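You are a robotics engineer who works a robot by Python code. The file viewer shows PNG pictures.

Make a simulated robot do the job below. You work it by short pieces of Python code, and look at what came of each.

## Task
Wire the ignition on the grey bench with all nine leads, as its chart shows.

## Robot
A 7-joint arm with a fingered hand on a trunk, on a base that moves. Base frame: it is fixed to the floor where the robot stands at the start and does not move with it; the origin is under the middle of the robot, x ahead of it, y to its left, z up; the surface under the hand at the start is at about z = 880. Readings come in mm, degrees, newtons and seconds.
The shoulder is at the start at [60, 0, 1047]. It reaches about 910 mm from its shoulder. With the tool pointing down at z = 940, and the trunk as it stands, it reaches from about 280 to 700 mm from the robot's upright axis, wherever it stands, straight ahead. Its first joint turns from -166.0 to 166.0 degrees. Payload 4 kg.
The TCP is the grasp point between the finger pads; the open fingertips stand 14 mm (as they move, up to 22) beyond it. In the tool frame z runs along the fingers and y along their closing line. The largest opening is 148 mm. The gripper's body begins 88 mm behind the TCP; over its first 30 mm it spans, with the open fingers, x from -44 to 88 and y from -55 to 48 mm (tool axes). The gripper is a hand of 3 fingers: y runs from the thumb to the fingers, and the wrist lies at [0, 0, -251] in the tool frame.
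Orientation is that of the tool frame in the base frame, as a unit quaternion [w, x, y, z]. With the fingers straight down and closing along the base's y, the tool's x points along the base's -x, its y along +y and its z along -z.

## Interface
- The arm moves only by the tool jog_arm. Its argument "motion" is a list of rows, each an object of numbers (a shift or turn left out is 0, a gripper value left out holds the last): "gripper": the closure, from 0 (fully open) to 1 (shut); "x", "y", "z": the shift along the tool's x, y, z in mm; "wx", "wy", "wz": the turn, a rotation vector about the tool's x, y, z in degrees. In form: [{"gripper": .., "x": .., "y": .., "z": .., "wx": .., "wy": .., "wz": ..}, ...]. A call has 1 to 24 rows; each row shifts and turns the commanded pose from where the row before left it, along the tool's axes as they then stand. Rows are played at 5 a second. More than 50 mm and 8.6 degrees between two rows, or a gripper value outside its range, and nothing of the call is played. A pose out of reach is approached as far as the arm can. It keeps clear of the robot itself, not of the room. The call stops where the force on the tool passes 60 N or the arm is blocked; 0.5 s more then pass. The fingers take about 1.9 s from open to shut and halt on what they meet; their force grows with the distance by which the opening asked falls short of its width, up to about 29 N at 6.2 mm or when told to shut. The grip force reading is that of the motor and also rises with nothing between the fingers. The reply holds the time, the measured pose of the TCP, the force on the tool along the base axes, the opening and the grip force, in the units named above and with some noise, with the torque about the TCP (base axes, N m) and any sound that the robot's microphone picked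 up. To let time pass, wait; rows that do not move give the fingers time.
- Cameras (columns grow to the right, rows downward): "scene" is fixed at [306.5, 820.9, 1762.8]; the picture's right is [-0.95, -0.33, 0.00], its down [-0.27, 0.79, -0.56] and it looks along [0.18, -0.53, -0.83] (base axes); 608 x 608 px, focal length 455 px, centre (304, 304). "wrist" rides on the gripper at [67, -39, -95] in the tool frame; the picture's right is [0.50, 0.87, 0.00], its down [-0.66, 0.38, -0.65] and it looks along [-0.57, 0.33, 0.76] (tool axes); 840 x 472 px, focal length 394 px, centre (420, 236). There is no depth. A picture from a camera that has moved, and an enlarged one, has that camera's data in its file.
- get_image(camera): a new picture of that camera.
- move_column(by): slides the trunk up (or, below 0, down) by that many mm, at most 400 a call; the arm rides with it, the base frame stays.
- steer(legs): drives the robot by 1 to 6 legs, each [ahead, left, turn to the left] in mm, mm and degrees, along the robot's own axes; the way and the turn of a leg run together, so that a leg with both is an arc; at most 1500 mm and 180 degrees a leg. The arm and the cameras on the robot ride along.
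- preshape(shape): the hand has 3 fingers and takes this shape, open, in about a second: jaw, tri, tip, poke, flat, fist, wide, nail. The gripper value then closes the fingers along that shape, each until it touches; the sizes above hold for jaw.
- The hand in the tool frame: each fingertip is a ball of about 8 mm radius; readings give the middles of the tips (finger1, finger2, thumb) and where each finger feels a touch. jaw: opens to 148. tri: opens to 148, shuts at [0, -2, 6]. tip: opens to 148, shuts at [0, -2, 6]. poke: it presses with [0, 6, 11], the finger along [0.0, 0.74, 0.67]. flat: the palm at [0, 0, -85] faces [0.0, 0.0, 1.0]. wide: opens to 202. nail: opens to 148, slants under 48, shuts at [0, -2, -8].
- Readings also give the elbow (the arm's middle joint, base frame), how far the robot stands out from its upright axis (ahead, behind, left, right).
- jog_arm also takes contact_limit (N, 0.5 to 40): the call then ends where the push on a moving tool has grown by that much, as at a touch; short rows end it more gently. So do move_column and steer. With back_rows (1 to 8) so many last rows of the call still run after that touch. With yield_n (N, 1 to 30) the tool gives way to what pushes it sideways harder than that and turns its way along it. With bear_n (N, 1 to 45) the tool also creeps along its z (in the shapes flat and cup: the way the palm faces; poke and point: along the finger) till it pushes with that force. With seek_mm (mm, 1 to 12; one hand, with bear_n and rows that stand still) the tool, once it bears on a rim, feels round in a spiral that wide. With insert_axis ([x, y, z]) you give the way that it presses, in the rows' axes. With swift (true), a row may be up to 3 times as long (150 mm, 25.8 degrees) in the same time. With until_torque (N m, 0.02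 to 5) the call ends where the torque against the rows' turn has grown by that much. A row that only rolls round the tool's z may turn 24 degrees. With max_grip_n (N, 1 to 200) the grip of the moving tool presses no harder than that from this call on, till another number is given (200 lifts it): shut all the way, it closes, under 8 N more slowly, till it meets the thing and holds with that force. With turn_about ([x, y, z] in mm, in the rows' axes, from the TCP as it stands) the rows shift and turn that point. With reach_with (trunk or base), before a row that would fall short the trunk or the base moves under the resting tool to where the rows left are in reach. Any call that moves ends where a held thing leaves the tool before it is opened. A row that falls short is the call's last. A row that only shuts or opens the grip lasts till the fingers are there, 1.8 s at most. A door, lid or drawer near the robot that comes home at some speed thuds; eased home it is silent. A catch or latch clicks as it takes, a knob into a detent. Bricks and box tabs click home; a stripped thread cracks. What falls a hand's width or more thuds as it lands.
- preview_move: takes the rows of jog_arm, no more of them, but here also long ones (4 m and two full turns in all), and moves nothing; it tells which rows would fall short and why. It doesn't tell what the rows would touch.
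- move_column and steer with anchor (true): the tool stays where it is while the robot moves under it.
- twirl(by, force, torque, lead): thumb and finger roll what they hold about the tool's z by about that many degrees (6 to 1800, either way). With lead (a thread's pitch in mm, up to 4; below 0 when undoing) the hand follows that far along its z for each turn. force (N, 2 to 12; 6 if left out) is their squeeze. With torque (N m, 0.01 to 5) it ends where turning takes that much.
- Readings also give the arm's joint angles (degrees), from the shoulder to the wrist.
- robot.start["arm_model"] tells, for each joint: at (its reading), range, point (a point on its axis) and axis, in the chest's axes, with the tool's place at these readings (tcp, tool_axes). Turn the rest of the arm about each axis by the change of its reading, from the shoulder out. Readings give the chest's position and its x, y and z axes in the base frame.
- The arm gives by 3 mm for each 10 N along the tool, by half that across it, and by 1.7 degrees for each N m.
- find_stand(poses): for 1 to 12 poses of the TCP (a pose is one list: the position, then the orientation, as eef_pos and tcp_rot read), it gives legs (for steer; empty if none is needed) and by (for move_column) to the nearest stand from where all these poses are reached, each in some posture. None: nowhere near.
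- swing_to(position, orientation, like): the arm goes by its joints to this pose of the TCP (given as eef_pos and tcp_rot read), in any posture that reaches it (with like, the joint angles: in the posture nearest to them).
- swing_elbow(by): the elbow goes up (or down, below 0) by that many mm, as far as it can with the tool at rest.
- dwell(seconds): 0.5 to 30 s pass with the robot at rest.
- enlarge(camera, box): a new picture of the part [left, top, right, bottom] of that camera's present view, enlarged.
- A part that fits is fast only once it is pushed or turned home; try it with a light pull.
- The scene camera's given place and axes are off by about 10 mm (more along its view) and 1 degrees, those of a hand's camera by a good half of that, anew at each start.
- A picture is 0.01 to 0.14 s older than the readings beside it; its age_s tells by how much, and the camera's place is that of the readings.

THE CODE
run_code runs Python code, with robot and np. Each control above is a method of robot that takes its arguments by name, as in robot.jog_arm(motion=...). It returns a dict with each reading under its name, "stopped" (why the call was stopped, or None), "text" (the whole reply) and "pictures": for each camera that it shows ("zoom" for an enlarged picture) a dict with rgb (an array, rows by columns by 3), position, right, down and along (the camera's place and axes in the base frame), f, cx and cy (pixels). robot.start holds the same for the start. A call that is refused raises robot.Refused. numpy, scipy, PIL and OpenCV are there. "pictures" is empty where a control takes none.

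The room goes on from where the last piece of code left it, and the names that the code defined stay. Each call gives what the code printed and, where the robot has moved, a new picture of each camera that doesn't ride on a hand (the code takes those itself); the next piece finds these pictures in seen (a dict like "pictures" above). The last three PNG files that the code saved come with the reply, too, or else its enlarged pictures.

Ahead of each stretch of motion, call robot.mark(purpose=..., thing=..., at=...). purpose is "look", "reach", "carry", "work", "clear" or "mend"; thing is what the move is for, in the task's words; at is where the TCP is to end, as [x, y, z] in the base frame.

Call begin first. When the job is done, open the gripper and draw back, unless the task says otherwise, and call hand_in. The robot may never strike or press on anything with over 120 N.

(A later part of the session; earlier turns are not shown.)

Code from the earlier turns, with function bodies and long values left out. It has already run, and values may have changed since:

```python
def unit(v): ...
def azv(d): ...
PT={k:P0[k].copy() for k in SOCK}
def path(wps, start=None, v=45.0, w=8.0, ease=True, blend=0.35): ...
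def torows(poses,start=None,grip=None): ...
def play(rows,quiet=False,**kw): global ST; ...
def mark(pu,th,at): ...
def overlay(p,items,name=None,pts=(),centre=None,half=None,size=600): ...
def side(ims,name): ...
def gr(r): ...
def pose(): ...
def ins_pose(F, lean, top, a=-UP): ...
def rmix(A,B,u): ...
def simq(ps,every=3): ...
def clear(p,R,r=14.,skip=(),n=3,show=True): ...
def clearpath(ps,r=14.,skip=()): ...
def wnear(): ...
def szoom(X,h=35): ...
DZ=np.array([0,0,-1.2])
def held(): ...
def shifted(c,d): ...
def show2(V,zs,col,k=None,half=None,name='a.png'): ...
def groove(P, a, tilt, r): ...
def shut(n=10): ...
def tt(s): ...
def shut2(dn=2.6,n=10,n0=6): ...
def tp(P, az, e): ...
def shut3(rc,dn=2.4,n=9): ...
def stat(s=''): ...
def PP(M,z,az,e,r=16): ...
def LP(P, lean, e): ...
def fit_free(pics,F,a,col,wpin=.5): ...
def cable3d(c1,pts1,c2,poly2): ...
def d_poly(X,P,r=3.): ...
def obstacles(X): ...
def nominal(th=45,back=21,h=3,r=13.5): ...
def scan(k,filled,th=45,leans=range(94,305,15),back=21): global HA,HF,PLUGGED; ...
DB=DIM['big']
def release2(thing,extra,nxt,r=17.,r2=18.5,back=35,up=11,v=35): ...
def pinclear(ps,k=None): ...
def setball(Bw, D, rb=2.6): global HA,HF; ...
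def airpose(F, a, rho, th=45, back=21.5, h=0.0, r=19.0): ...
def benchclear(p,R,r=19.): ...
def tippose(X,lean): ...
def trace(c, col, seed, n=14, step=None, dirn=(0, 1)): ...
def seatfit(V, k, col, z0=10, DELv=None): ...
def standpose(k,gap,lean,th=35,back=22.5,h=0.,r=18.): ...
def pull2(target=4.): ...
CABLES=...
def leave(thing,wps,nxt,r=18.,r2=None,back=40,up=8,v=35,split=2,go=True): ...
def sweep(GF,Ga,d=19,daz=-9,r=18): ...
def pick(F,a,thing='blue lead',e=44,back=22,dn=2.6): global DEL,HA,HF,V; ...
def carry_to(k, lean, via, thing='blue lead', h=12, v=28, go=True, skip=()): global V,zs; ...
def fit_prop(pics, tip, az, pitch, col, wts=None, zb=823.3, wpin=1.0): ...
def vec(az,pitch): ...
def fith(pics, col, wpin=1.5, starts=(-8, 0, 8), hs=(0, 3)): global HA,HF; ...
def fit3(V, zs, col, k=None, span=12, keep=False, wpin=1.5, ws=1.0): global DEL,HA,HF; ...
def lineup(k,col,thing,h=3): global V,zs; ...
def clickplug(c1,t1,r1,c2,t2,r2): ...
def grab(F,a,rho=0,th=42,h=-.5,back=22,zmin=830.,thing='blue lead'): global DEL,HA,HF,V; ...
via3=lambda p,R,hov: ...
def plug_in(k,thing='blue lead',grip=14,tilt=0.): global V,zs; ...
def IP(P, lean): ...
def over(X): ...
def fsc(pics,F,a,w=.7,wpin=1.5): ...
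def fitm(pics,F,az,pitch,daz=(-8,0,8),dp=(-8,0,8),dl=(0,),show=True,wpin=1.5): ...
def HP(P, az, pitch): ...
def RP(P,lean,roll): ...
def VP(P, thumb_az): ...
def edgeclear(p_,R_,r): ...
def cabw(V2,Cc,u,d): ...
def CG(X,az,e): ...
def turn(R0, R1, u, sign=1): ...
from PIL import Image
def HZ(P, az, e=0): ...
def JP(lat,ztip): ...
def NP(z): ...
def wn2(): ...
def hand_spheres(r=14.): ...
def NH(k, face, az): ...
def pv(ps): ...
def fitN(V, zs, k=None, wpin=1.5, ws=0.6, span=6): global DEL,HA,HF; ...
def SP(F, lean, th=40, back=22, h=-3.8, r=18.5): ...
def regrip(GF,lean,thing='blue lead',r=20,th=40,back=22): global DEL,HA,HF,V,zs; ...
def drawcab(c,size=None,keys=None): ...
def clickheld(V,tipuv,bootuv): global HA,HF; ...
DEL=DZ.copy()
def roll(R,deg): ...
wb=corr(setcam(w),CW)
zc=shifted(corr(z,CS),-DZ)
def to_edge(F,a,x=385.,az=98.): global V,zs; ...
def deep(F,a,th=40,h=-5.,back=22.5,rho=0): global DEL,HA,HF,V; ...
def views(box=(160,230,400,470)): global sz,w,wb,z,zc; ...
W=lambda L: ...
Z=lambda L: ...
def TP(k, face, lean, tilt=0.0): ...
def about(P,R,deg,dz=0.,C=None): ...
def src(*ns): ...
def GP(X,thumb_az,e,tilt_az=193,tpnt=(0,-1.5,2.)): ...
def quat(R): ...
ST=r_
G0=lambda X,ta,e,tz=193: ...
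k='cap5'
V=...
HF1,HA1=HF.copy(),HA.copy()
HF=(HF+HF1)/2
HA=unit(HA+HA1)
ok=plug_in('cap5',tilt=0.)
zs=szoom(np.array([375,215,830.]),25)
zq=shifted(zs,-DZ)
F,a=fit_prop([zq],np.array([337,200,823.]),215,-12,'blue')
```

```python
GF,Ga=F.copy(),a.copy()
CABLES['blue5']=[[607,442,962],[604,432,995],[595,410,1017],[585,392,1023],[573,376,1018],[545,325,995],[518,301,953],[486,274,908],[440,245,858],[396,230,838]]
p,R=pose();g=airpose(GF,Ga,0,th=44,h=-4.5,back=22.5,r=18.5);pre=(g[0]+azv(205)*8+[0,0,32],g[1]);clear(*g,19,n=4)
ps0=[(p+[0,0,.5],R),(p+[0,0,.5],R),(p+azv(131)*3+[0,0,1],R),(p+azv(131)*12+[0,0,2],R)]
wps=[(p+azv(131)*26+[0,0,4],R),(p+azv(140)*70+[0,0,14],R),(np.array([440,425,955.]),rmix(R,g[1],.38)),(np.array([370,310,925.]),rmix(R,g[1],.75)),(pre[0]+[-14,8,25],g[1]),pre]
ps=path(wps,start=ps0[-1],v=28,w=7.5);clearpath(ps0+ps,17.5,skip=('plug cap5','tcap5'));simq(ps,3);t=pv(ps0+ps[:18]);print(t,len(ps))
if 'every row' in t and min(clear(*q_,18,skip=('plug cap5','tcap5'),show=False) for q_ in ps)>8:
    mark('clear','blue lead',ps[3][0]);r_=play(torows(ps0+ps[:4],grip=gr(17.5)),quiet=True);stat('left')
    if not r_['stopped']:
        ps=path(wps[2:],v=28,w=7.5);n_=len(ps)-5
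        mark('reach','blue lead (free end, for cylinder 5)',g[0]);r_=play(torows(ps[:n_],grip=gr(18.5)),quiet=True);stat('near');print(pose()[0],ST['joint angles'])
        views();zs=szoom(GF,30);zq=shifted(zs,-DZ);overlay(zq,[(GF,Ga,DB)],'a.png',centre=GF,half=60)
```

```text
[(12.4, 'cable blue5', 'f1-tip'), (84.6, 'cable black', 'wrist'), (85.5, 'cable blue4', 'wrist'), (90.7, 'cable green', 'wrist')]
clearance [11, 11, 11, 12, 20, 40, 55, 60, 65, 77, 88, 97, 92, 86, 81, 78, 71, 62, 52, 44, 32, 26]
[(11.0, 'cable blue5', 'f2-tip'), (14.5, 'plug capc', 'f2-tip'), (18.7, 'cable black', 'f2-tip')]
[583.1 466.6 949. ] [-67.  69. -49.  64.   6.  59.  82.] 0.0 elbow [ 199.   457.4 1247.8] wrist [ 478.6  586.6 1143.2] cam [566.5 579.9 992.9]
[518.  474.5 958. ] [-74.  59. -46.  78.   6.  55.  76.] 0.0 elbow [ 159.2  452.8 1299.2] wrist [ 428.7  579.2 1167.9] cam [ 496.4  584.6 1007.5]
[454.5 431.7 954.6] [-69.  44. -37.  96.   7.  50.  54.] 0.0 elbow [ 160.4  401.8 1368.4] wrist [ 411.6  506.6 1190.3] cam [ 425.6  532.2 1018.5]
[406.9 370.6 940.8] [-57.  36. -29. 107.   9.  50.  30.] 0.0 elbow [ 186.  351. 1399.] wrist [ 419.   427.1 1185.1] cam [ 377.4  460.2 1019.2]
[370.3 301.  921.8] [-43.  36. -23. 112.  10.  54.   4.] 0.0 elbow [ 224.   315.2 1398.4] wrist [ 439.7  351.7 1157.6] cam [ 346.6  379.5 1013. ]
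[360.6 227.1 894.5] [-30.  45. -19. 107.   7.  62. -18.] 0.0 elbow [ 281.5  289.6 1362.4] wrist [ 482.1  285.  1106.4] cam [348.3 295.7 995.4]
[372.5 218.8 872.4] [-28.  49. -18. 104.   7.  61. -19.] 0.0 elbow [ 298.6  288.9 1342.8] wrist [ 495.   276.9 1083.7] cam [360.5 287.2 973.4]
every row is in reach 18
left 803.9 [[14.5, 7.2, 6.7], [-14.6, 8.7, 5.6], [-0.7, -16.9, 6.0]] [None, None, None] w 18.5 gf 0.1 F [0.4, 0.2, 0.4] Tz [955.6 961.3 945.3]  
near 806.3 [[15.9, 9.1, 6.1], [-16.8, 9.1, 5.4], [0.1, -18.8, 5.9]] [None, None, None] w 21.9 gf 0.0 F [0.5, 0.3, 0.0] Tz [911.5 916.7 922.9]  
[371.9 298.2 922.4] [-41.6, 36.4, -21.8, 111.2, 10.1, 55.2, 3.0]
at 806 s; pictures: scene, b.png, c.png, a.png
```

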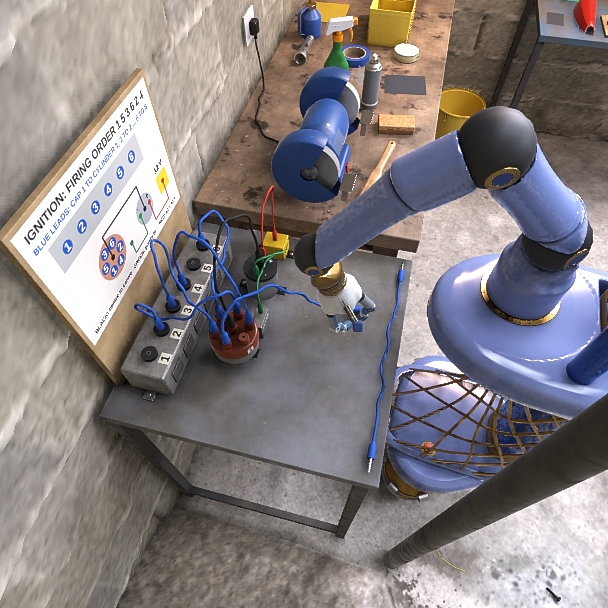

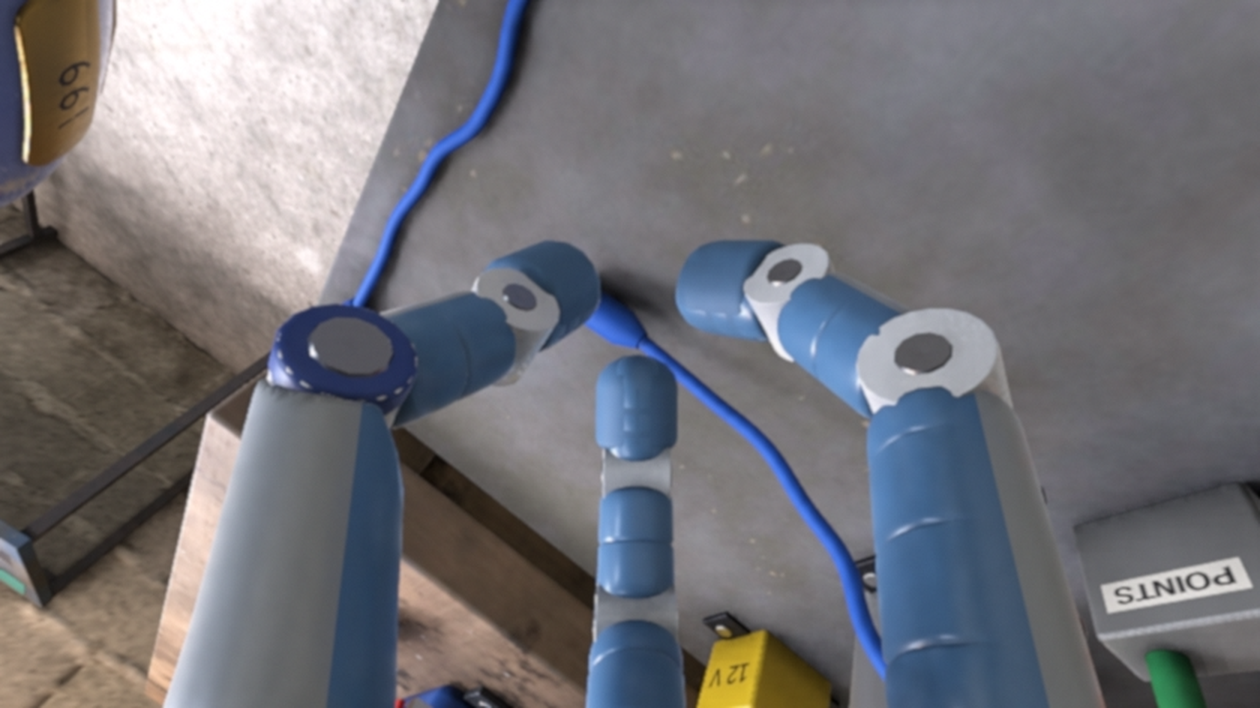

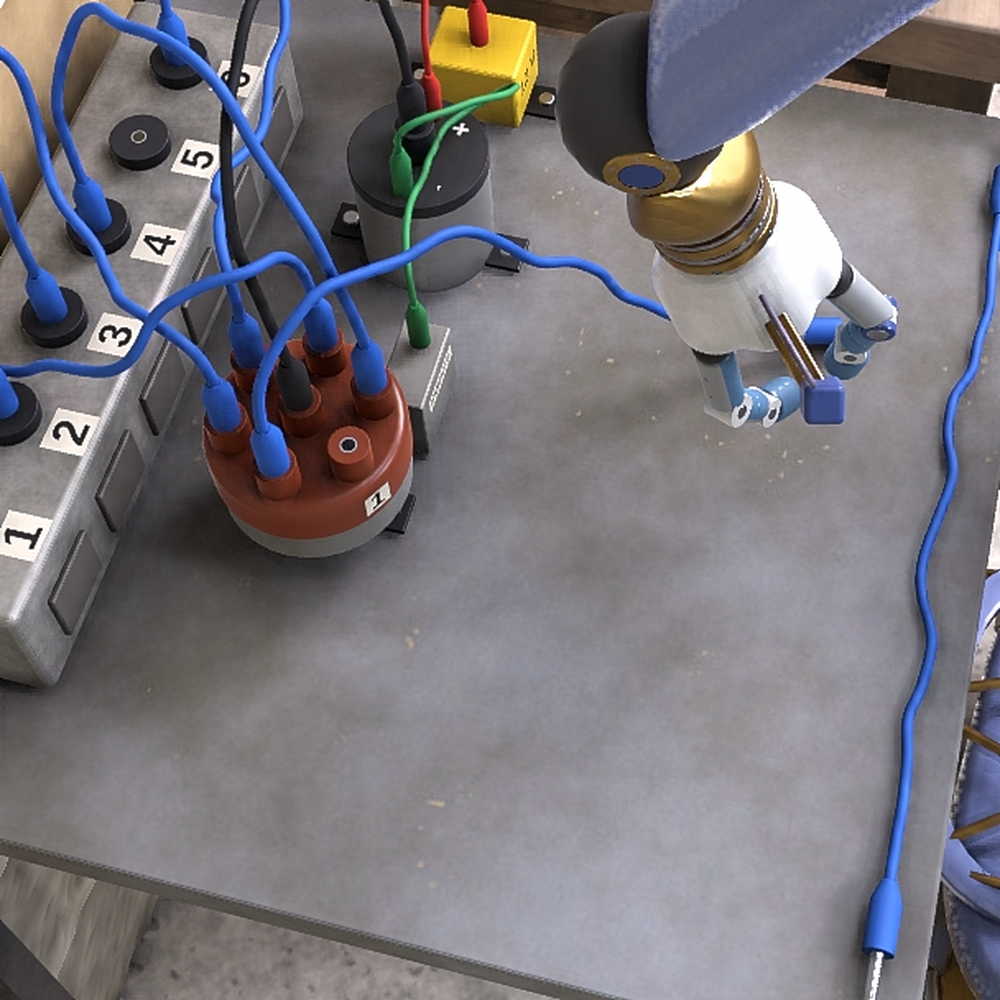

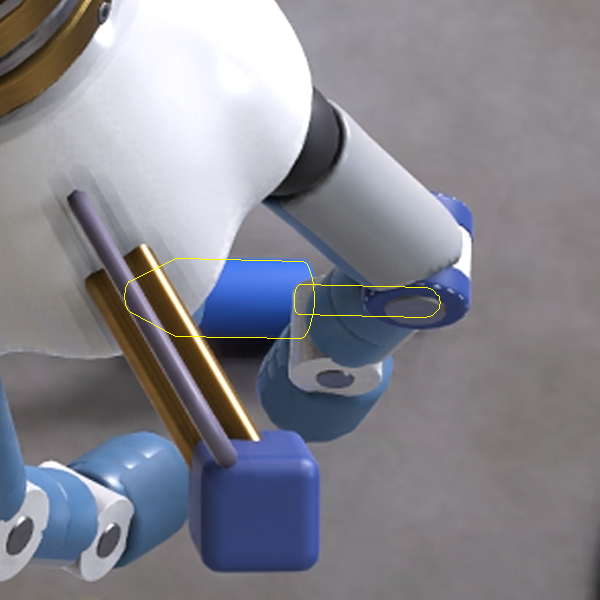

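```python
ps=path(wps[4:],v=22,w=7);clearpath(ps,18.5);r_=play(torows(ps),quiet=True);stat('pre')
V=wnear();zs=szoom(GF,30);zq=shifted(zs,-DZ)
F,a=fit_prop([V,zq],GF+Ga*27,205,-13,'blue');side([overlay(q,[(F,a,DB)],centre=F,half=45) for q in(V,zq)],'a.png')
```

```text
clearance [65, 59, 52, 48, 39, 30, 26]
[(26.2, 'cable blue5', 'f1-tip'), (91.5, 'cable black', 'wrist'), (99.6, 'cable blue4', 'wrist')]
pre 808.1 [[15.9, 9.1, 6.1], [-16.8, 9.1, 5.4], [0.1, -18.8, 5.9]] [None, None, None] w 21.9 gf 0.0 F [1.2, -0.9, 0.5] Tz [861.6 862.4 877. ]  
blue face [363.1 213.6 829.3] az 205.4 pitch -12.7 scores [3.24, 3.24, 1.8]
at 808 s; pictures: scene, a.png
```

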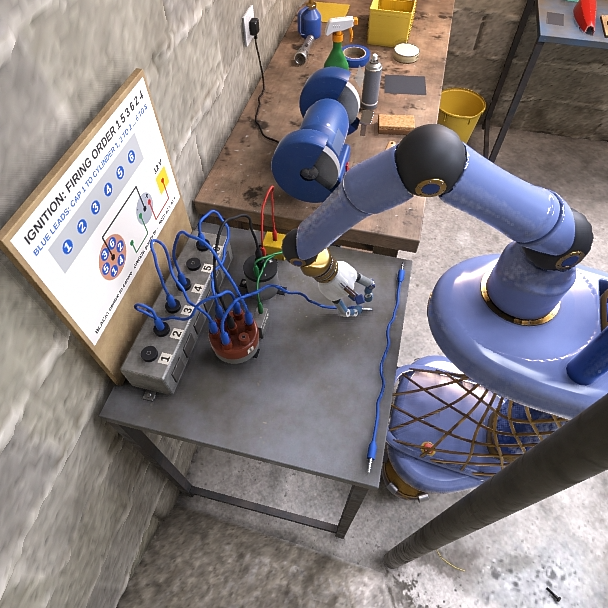

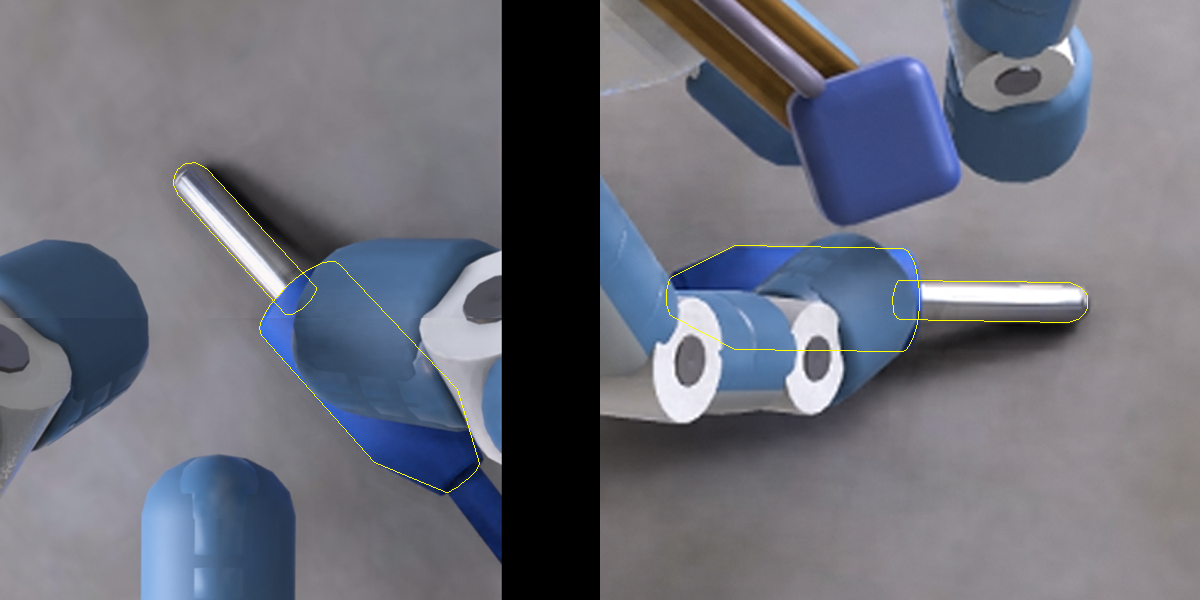

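```python
GF,Ga=F.copy(),a.copy();g=airpose(GF,Ga,0,th=43,h=-4.5,back=22.5,r=18.5);print((g[0]+np.array(ST['fingertips'])@g[1].T)[:,2].round(1))
ps=path([(g[0]+azv(205)*4+[0,0,16],g[1])],v=10,w=4);play(torows(ps),quiet=True)
h_=deep(GF,Ga,th=43,h=-4.5,back=22.5)
k='cy5';CABLES.pop('blue5',None);HF0,HA0=HF.copy(),HA.copy()
for th_ in(40,27):
    HA=np.array([0.04,-np.sin(np.radians(th_)),np.cos(np.radians(th_))]);HF=HF0-HA0*21.5+HA*21.5
    for lean in(195,205,215,225,235):
        g=ins_pose(PT[k]-DEL,lean,'thumb');print(th_,lean,np.linalg.norm(g[0]-251*g[1][:,2]-[49,172,1146]).round(),end=' ');clear(*g,r=14,n=4,skip=('t'+k,'block'))
HF,HA=HF0,HA0
```

```text
[829.8 830.4 845.7]
in 810.9 [[15.9, 9.1, 6.1], [-16.8, 9.1, 5.4], [0.1, -18.8, 5.9]] [None, None, None] w 21.9 gf 0.0 F [0.7, -0.2, -0.6] Tz [830.8 831.4 846.6]  
shut 812.2 [[12.3, 7.5, 5.2], [-13.6, 7.2, 5.0], [0.0, -14.3, 5.3]] [[7.9, 7.3, 5.7], [-6.5, 6.4, 4.1], [0.4, -9.3, 8.9]] w 15.7 gf 9.2 F [0.5, 0.1, 0.6] Tz [832.2 832.6 844.5]  
held: h -2.1 side 1.0 theta 43.5 yaw 0.3 grip 23.8 scores [1.45, 1.81, 1.82, 1.8, 1.81, 1.82]
40 195 561.0 [(-27.2, 'cable black', 'wrist'), (-9.1, 'cable blue6', 'thumb-prox'), (18.2, 'cable blue4', 'f1-mid'), (19.7, 'plug cy6', 'f2-mid')]
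40 205 569.0 [(-7.6, 'cable blue6', 'thumb-prox'), (-4.4, 'cable black', 'wrist'), (21.4, 'plug cy6', 'f2-mid'), (23.3, 'plug cy4', 'f1-tip')]
40 215 584.0 [(-3.8, 'cable blue6', 'thumb-prox'), (17.9, 'cable green', 'cam'), (18.9, 'cable black', 'wrist'), (21.4, 'cable red', 'wrist')]
40 225 603.0 [(1.5, 'cable black', 'cam'), (2.1, 'cable blue6', 'thumb-prox'), (12.7, 'plug coilc', 'cam'), (19.0, 'cable green', 'cam')]
40 235 627.0 [(2.2, 'cable black', 'cam'), (9.7, 'cable blue6', 'thumb-prox'), (13.3, 'plug coilc', 'cam'), (15.3, 'cable red', 'cam')]
27 195 608.0 [(-1.2, 'cable blue6', 'thumb-mid'), (4.2, 'cable black', 'wrist'), (10.0, 'cable blue4', 'f1-mid'), (19.0, 'plug cy4', 'f1-mid')]
27 205 614.0 [(0.7, 'cable blue6', 'thumb-mid'), (17.0, 'cable blue4', 'f1-mid'), (18.1, 'cable black', 'wrist'), (21.2, 'plug cy4', 'f1-tip')]
27 215 624.0 [(4.2, 'cable blue6', 'thumb-mid'), (24.0, 'plug cy4', 'f1-tip'), (24.4, 'cable blue4', 'f1-mid'), (26.9, 'cable black', 'cam')]
27 225 637.0 [(9.5, 'cable blue6', 'thumb-mid'), (10.5, 'cable black', 'cam'), (25.6, 'plug cy6', 'thumb-mid'), (26.4, 'tcy6', 'thumb-tip')]
27 235 653.0 [(7.7, 'cable black', 'cam'), (16.5, 'cable blue6', 'thumb-mid'), (17.4, 'plug cy6', 'thumb-mid'), (22.5, 'tcy6', 'thumb-tip')]
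at 812 s; pictures: scene, a.png
```

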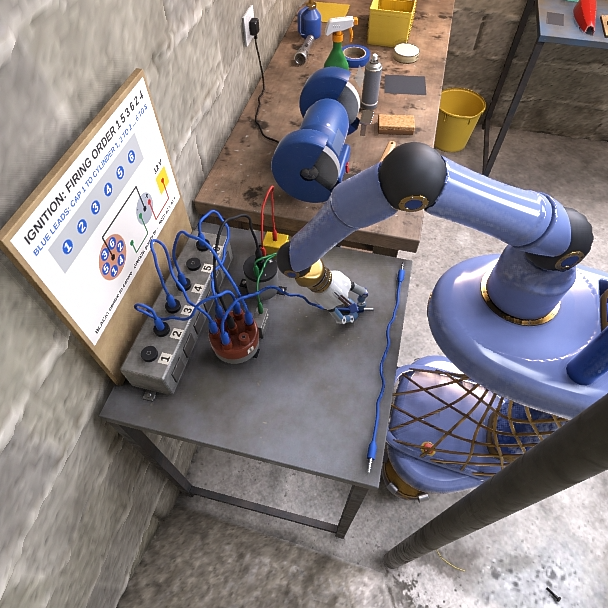

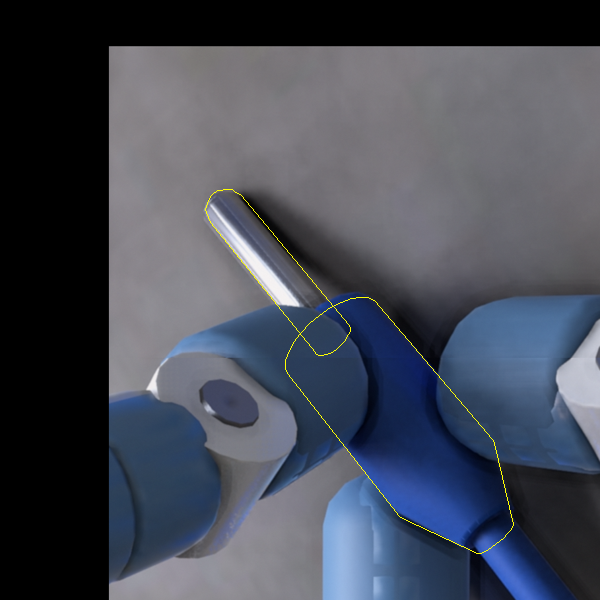

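```python
p,R=pose()
wps=[(p+[-6,0,40],R),G0([420,235,975],222,72,30),G0([505,275,1110],240,86,50),G0([620,305,1190],254,82,205),G0([725,280,1168],256,68,197),G0([773,258,1085],250,67,200),G0([777,252,1025],236,66,205)]
ps=path(wps,v=30,w=7);clearpath(ps,14);pinclear(ps);t=pv(ps);print(t)
for q_ in ps[-9:]: clear(*q_,14)
print([int(np.linalg.norm(p_+R_@(HF-HA*37)-[607,442,962])) for p_,R_ in ps])
print([int(np.linalg.norm(p_-251*R_[:,2]-[49,172,1146])) for p_,R_ in ps])
```

```text
clearance [83, 88, 92, 95, 94, 100, 110, 101, 91, 79, 66, 57, 48, 42, 41, 44, 41, 45, 53, 48, 36, 25, 19, 12, 2, 0]
[(0.2, 'cable black', 'cam'), (16.1, 'cable blue4', 'f1-mid'), (37.3, 'cable blue3', 'f1-tip')]
pin clearance [196, 197, 193, 175, 160, 149, 142, 140, 138, 141, 125, 105, 82, 59, 38, 14, 15, 43, 62, 58, 57, 61, 67, 47, 33, 28]
every row is in reach
[(45.3, 'cable black', 'f1-tip'), (59.3, 'cable blue4', 'f1-tip'), (131.8, 'board', 'f2-mid')]
[(52.8, 'cable black', 'f1-tip'), (56.9, 'cable blue4', 'f1-tip'), (108.5, 'board', 'f2-mid')]
[(48.4, 'cable blue4', 'f1-tip'), (57.5, 'cable black', 'f1-mid'), (89.2, 'board', 'f2-mid')]
[(36.2, 'cable blue4', 'f1-tip'), (55.5, 'cable black', 'f1-mid'), (74.0, 'board', 'f2-mid')]
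[(25.4, 'cable blue4', 'f1-tip'), (41.4, 'cable black', 'cam'), (60.0, 'board', 'f2-mid')]
[(18.9, 'cable blue4', 'f1-mid'), (29.9, 'cable black', 'cam'), (48.9, 'board', 'f2-mid')]
[(11.9, 'cable black', 'cam'), (14.4, 'cable blue4', 'f1-mid'), (45.2, 'board', 'f2-mid')]
[(1.8, 'cable black', 'cam'), (15.2, 'cable blue4', 'f1-mid'), (39.4, 'cable blue3', 'f1-tip')]
[(0.2, 'cable black', 'cam'), (16.1, 'cable blue4', 'f1-mid'), (37.3, 'cable blue3', 'f1-tip')]
[322, 313, 296, 280, 267, 255, 244, 237, 233, 232, 233, 235, 239, 245, 254, 262, 267, 272, 278, 280, 276, 273, 270, 264, 261, 260]
[476, 467, 461, 457, 456, 461, 471, 484, 497, 512, 528, 547, 567, 587, 606, 621, 630, 635, 640, 644, 647, 651, 654, 650, 646, 645]
at 812 s; pictures: scene
```

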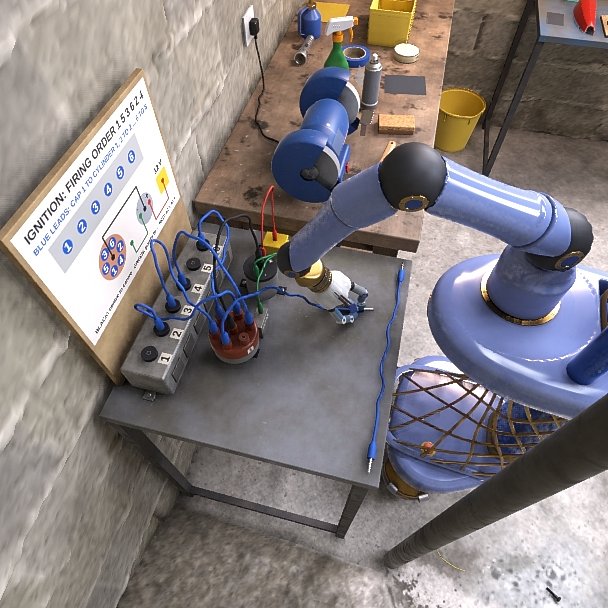

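```python
wps=[(p+[-6,0,40],R),G0([420,235,975],222,72,30),G0([505,275,1118],240,86,50),G0([615,305,1200],254,82,205),G0([725,280,1170],258,68,197),G0([775,258,1085],258,67,200),G0([781,255,1020],252,67,205)]
ps=path(wps,v=30,w=7);clearpath(ps,14);pinclear(ps);t=pv(ps);print(t)
if 'every row' in t and min(clear(*q_,14,show=False) for q_ in ps)>8:
    mark('carry','blue lead (to cylinder 5)',ins_pose(PT[k]+[0,0,38]-DEL,215,'thumb')[0]);play(torows(ps),quiet=True);stat('near');print(ST['joint angles'],pose()[0])
    V=wnear();show2(V,None,'blue');views((120,170,320,370))
```

```text
clearance [83, 88, 92, 96, 93, 100, 110, 104, 94, 84, 72, 64, 59, 51, 51, 52, 51, 47, 51, 56, 47, 34, 27, 21, 20, 17, 16]
[(16.4, 'cable black', 'cam'), (24.3, 'cable blue4', 'f1-mid'), (39.2, 'cable blue3', 'f1-tip')]
pin clearance [196, 197, 194, 176, 161, 150, 143, 142, 141, 144, 132, 115, 94, 73, 53, 32, 17, 28, 55, 63, 59, 59, 64, 66, 46, 33, 30]
every row is in reach
near 818.6 [[12.3, 7.5, 5.2], [-13.0, 8.3, 4.7], [-0.5, -10.9, 5.0]] [[6.6, 7.4, 4.4], [-7.2, 7.8, 4.2], [1.0, -5.3, 7.1]] w 14.9 gf 8.5 F [-0.7, 0.1, -0.1] Tz [1013.8 1021.9 1013. ]  
[-3.8, 65.0, -1.2, 32.2, 10.8, 61.8, -74.1] [ 781.8  251.  1020.3]
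at 819 s; pictures: scene, a.png, b.png, c.png
```

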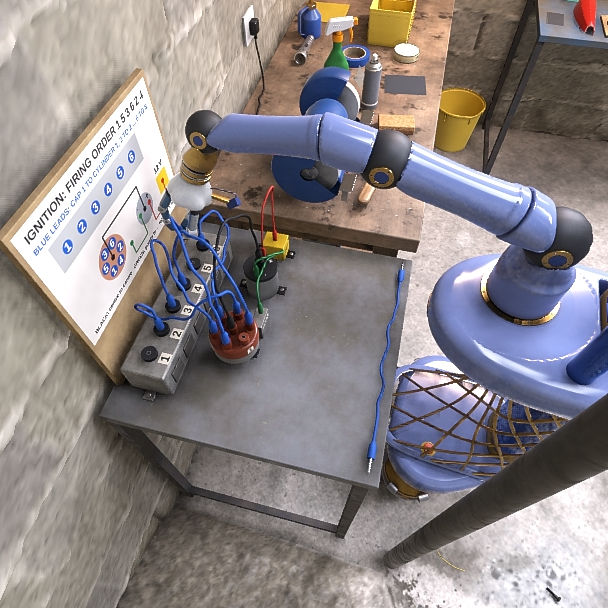

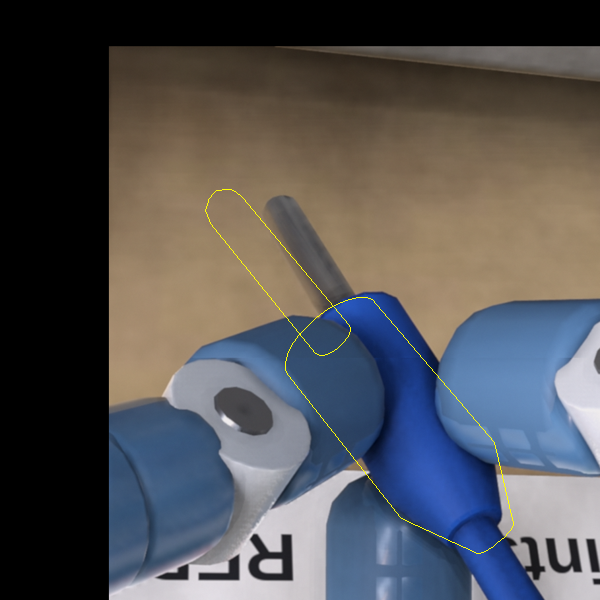

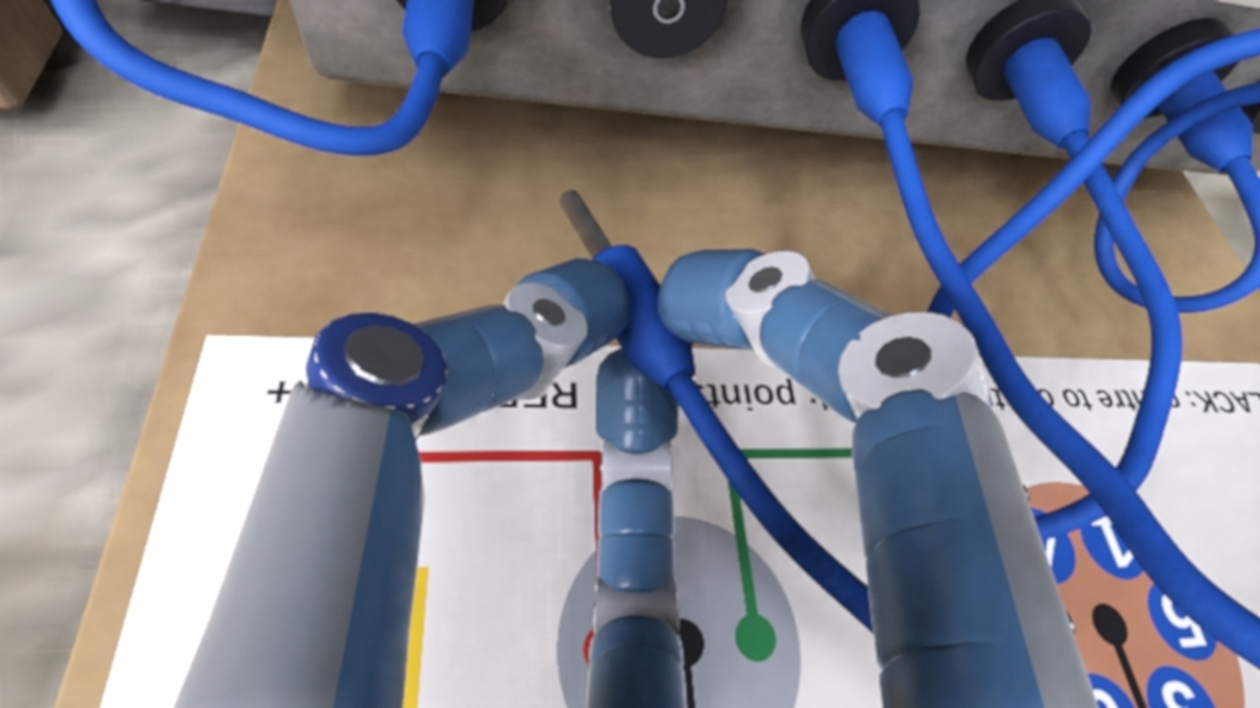

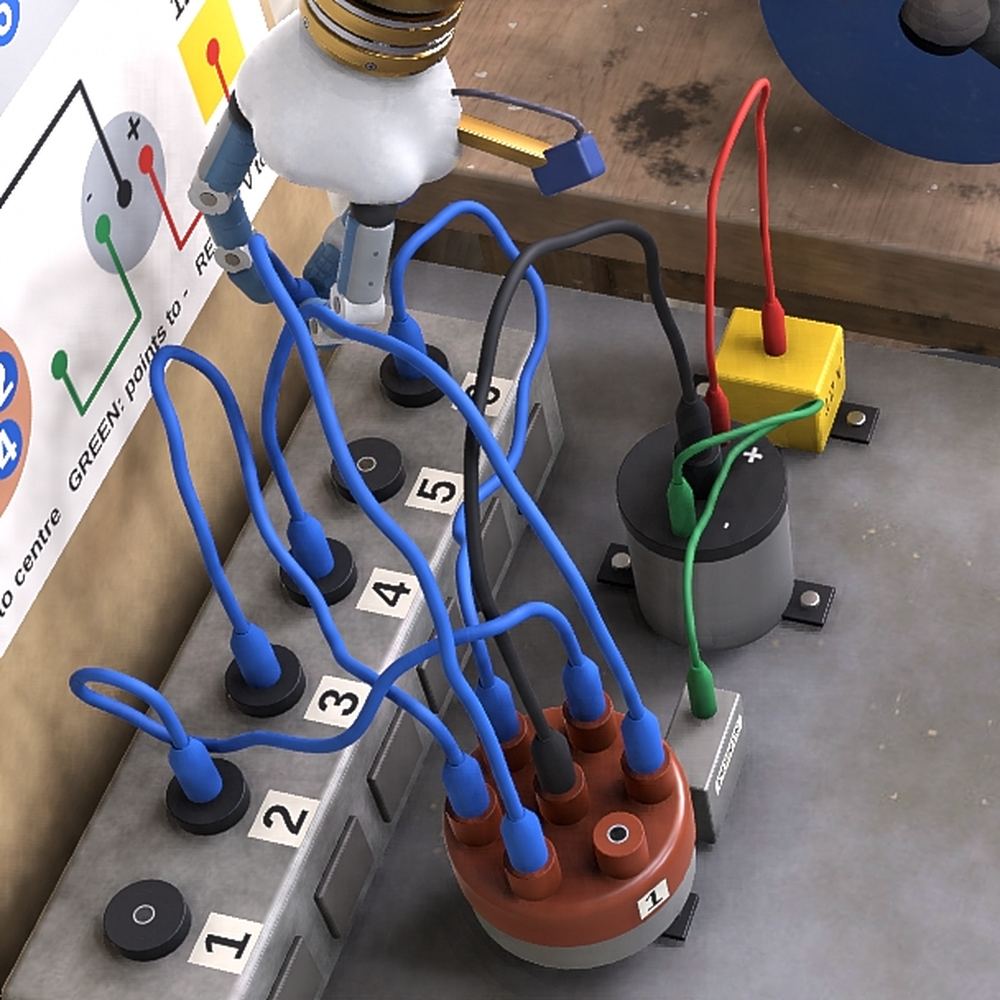

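```python
fith([V],'blue',starts=(0,8,14,20),hs=(-2,0));show2(V,None,'blue')
A=cable3d(wb,W([(430,62),(410,120),(350,140),(250,112),(150,75),(85,25)]),zc,Z([(403,318),(398,270),(415,238),(455,210),(480,208),(515,245),(540,295),(540,345)]))
for lean in(205,212,218,225):
    hov=ins_pose(PT[k]+[0,0,39]-DEL,lean,'thumb');g=ins_pose(PT[k]-DEL,lean,'thumb')
    print(lean,[int(np.linalg.norm(x[0]-251*x[1][:,2]-[49,172,1146])) for x in(hov,g)]);clear(*hov,r=14,n=3);clear(*g,r=14,n=4,skip=('t'+k,'block'))
```

```text
held: h -2.4 side 0.6 theta 31.0 yaw 0.3 grip 25.6 scores [1.77, 1.75, 1.77, 1.77, 1.77, 1.75, 1.76, 1.77]
[ 702.5  211.6 1040.1] 0.2
[771.  200.1 973.5] 0.0
[ 712.1  204.7 1039.3] 0.1
[774.3 168.5 974.3] 0.1
[752.4 163.2 991.7] 0.0
[760.5 145.6 973.1] 0.0
205 [600, 598]
[(11.8, 'cable blue4', 'f1-mid'), (26.7, 'cable black', 'wrist'), (27.0, 'cable blue3', 'f1-mid')]
[(-3.6, 'cable blue6', 'thumb-mid'), (9.3, 'cable black', 'wrist'), (18.6, 'cable blue4', 'f1-mid'), (22.7, 'plug cy4', 'f1-tip')]
212 [607, 605]
[(16.4, 'cable blue4', 'f1-mid'), (25.5, 'cable black', 'cam'), (31.4, 'cable blue3', 'f1-mid')]
[(-1.6, 'cable blue6', 'thumb-mid'), (20.6, 'cable black', 'wrist'), (23.6, 'cable blue4', 'f1-mid'), (24.4, 'plug cy4', 'f1-tip')]
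218 [615, 613]
[(13.2, 'cable black', 'cam'), (20.6, 'cable blue4', 'f1-mid'), (33.3, 'cable blue6', 'thumb-mid')]
[(0.9, 'cable blue6', 'thumb-mid'), (22.9, 'cable black', 'cam'), (26.2, 'plug cy4', 'f1-tip'), (27.4, 'cable blue4', 'f1-mid')]
225 [626, 624]
[(1.0, 'cable black', 'cam'), (25.5, 'cable blue4', 'f1-mid'), (35.1, 'cable blue6', 'thumb-mid')]
[(4.5, 'cable blue6', 'thumb-mid'), (10.4, 'cable black', 'cam'), (27.5, 'tcy6', 'thumb-tip'), (28.6, 'plug cy6', 'thumb-mid')]
at 819 s; pictures: a.png
```

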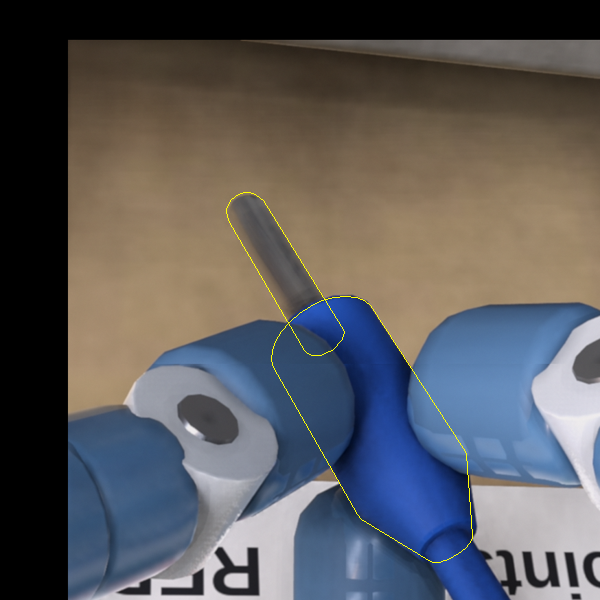

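```python
lean=216;hov=ins_pose(PT[k]+[0,0,38]-DEL,lean,'thumb');p,R=pose();print(hov[0])
ps=path([(np.array([782,262,1004.]),rmix(R,hov[1],.55)),(hov[0]+[8,0,8],rmix(R,hov[1],.92)),hov],v=12,w=5);clearpath(ps,13);pinclear(ps);t=pv(ps+[ins_pose(PT[k]-DEL-[0,0,6],lean,'thumb')]);print(t)
if 'every row' in t and min(clear(*q_,13,show=False) for q_ in ps)>4:
    mark('carry','blue lead (to cylinder 5)',hov[0]);play(torows(ps),quiet=True);stat('hover')
    V=wnear();zs=szoom(held()[0]-[0,0,10],25);HF0,HA0=HF.copy(),HA.copy();fit3(V,zs,'blue',k,span=6);show2(V,zs,'blue',k);views((120,170,320,370))
```

```text
[763.9 261.1 979.1]
clearance [16, 11, 8, 7, 8, 10, 12, 15, 17, 18]
[(6.9, 'cable black', 'cam'), (14.3, 'cable blue4', 'f1-mid'), (29.4, 'cable blue3', 'f1-mid')]
pin clearance [37, 39, 40, 36, 31, 25, 20, 14, 9, 6]
every row is in reach
hover 820.8 [[12.3, 7.5, 5.2], [-13.0, 8.3, 4.7], [-0.5, -10.9, 5.0]] [[7.3, 6.8, 5.0], [-7.8, 8.8, 5.1], [-0.5, -4.7, 7.1]] w 14.9 gf 8.9 F [-1.1, 0.1, 0.1] Tz [976.5 977.6 967.4]  
cy5 ring 0.95 [-0.7  0.2  0. ]
fit: change [-1.4, 1.6, 0.6, 3.4, -4.1, 0.9] scores [1.940000057220459, 1.3200000524520874] [3.19, 3.07, 2.61, 3.22, 3.21] theta 35.3 grip 25.7 off [-0.8, -0.6, -0.3] DEL [ 1.  -0.2 -1.5] | tip [-1.6  0.6  5.5] tilt [-5.4, -0.1]
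at 821 s; pictures: scene, a.png, b.png, c.png
```

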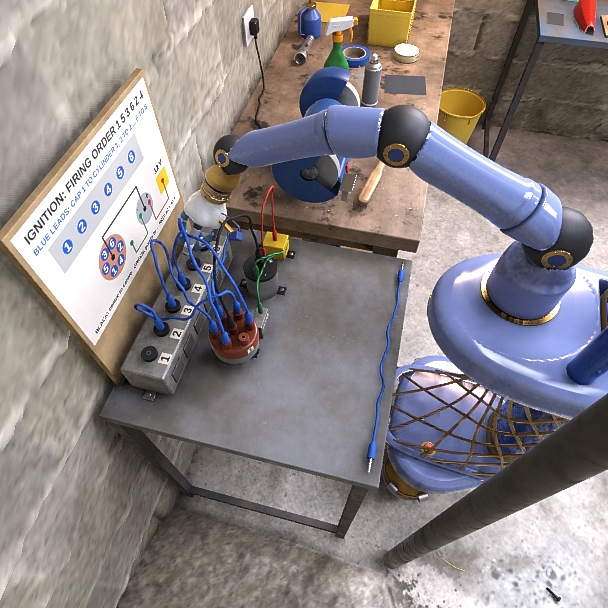

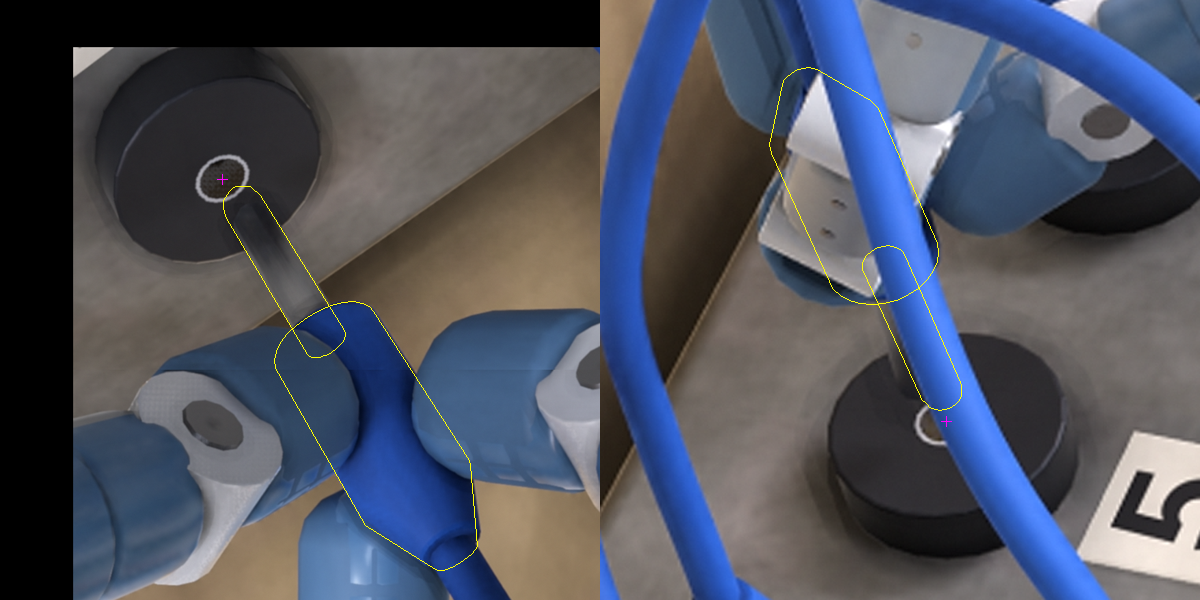

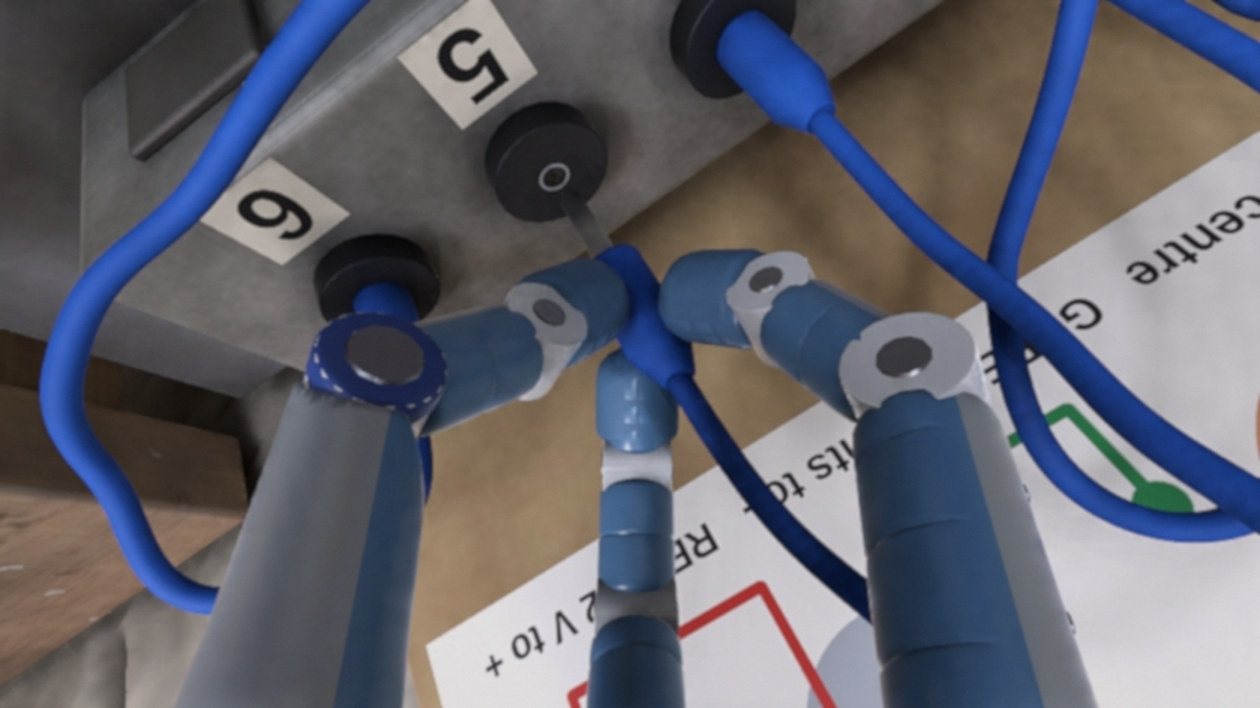

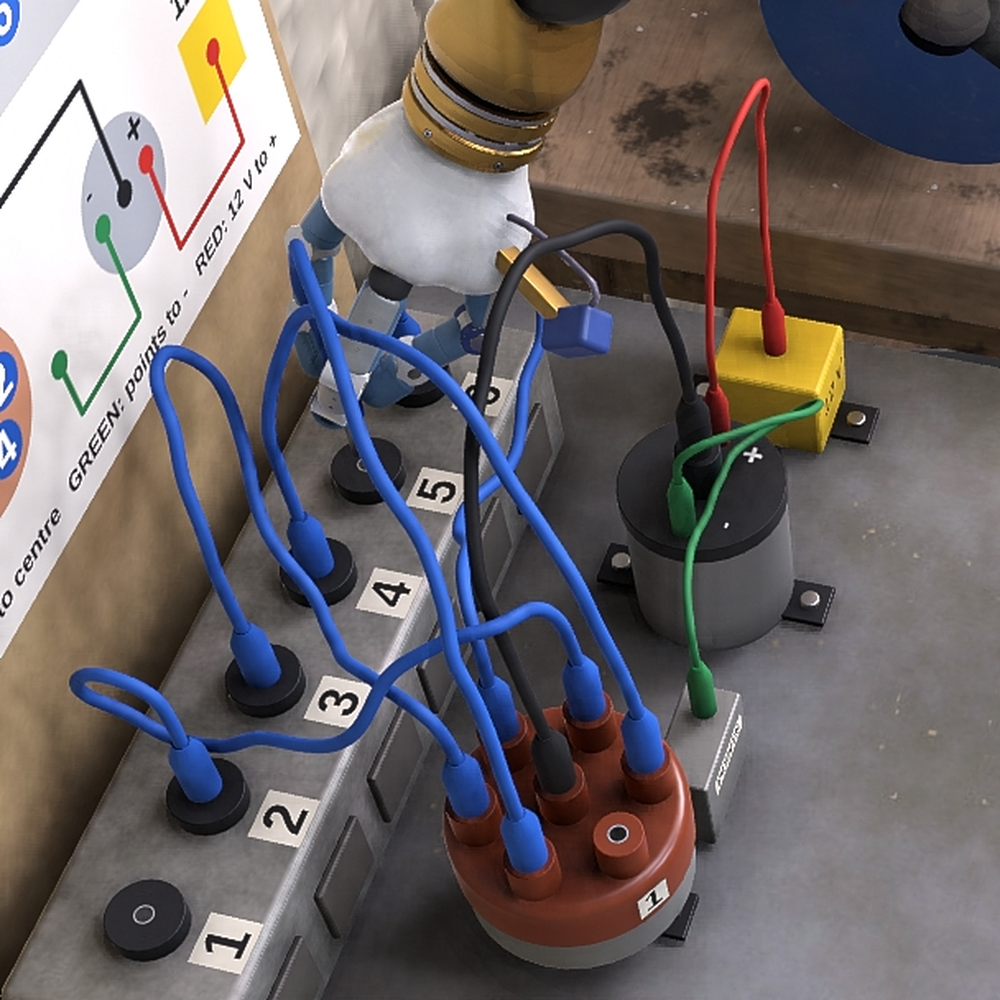

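```python
HF,HA=HF0.copy(),HA0.copy();fit3(V,None,'blue',k,span=3);show2(V,zs,'blue',k)
Image.fromarray(V['rgb']).save('b.png');z3=szoom(PT[k]+[0,0,10],12);I=Image.fromarray(np.clip((z3['rgb']/255.)**.55*255,0,255).astype(np.uint8));z3b=dict(z3);z3b['rgb']=np.array(I);F,a=held();side([overlay(z3b,[],pts=[PT[k]],centre=PT[k]+[0,0,10],half=20),overlay(z3b,[(F,a,DB)],pts=[PT[k]],centre=PT[k]+[0,0,10],half=20)],'c.png')
```

```text
cy5 ring 0.95 [-0.7  0.2  0. ]
fit: change [-0.7, 0.8, -0.1, 2.9, -3.5, 0.0] scores [1.9500000476837158] [1.95, 1.5] theta 34.7 grip 25.0 off [-0.2, -1.3, -0.8] DEL [ 0.4 -0.2 -0.9] | tip [-2.5  0.6  6.7] tilt [-4.7, -0.2]
at 821 s; pictures: a.png, b.png, c.png
```

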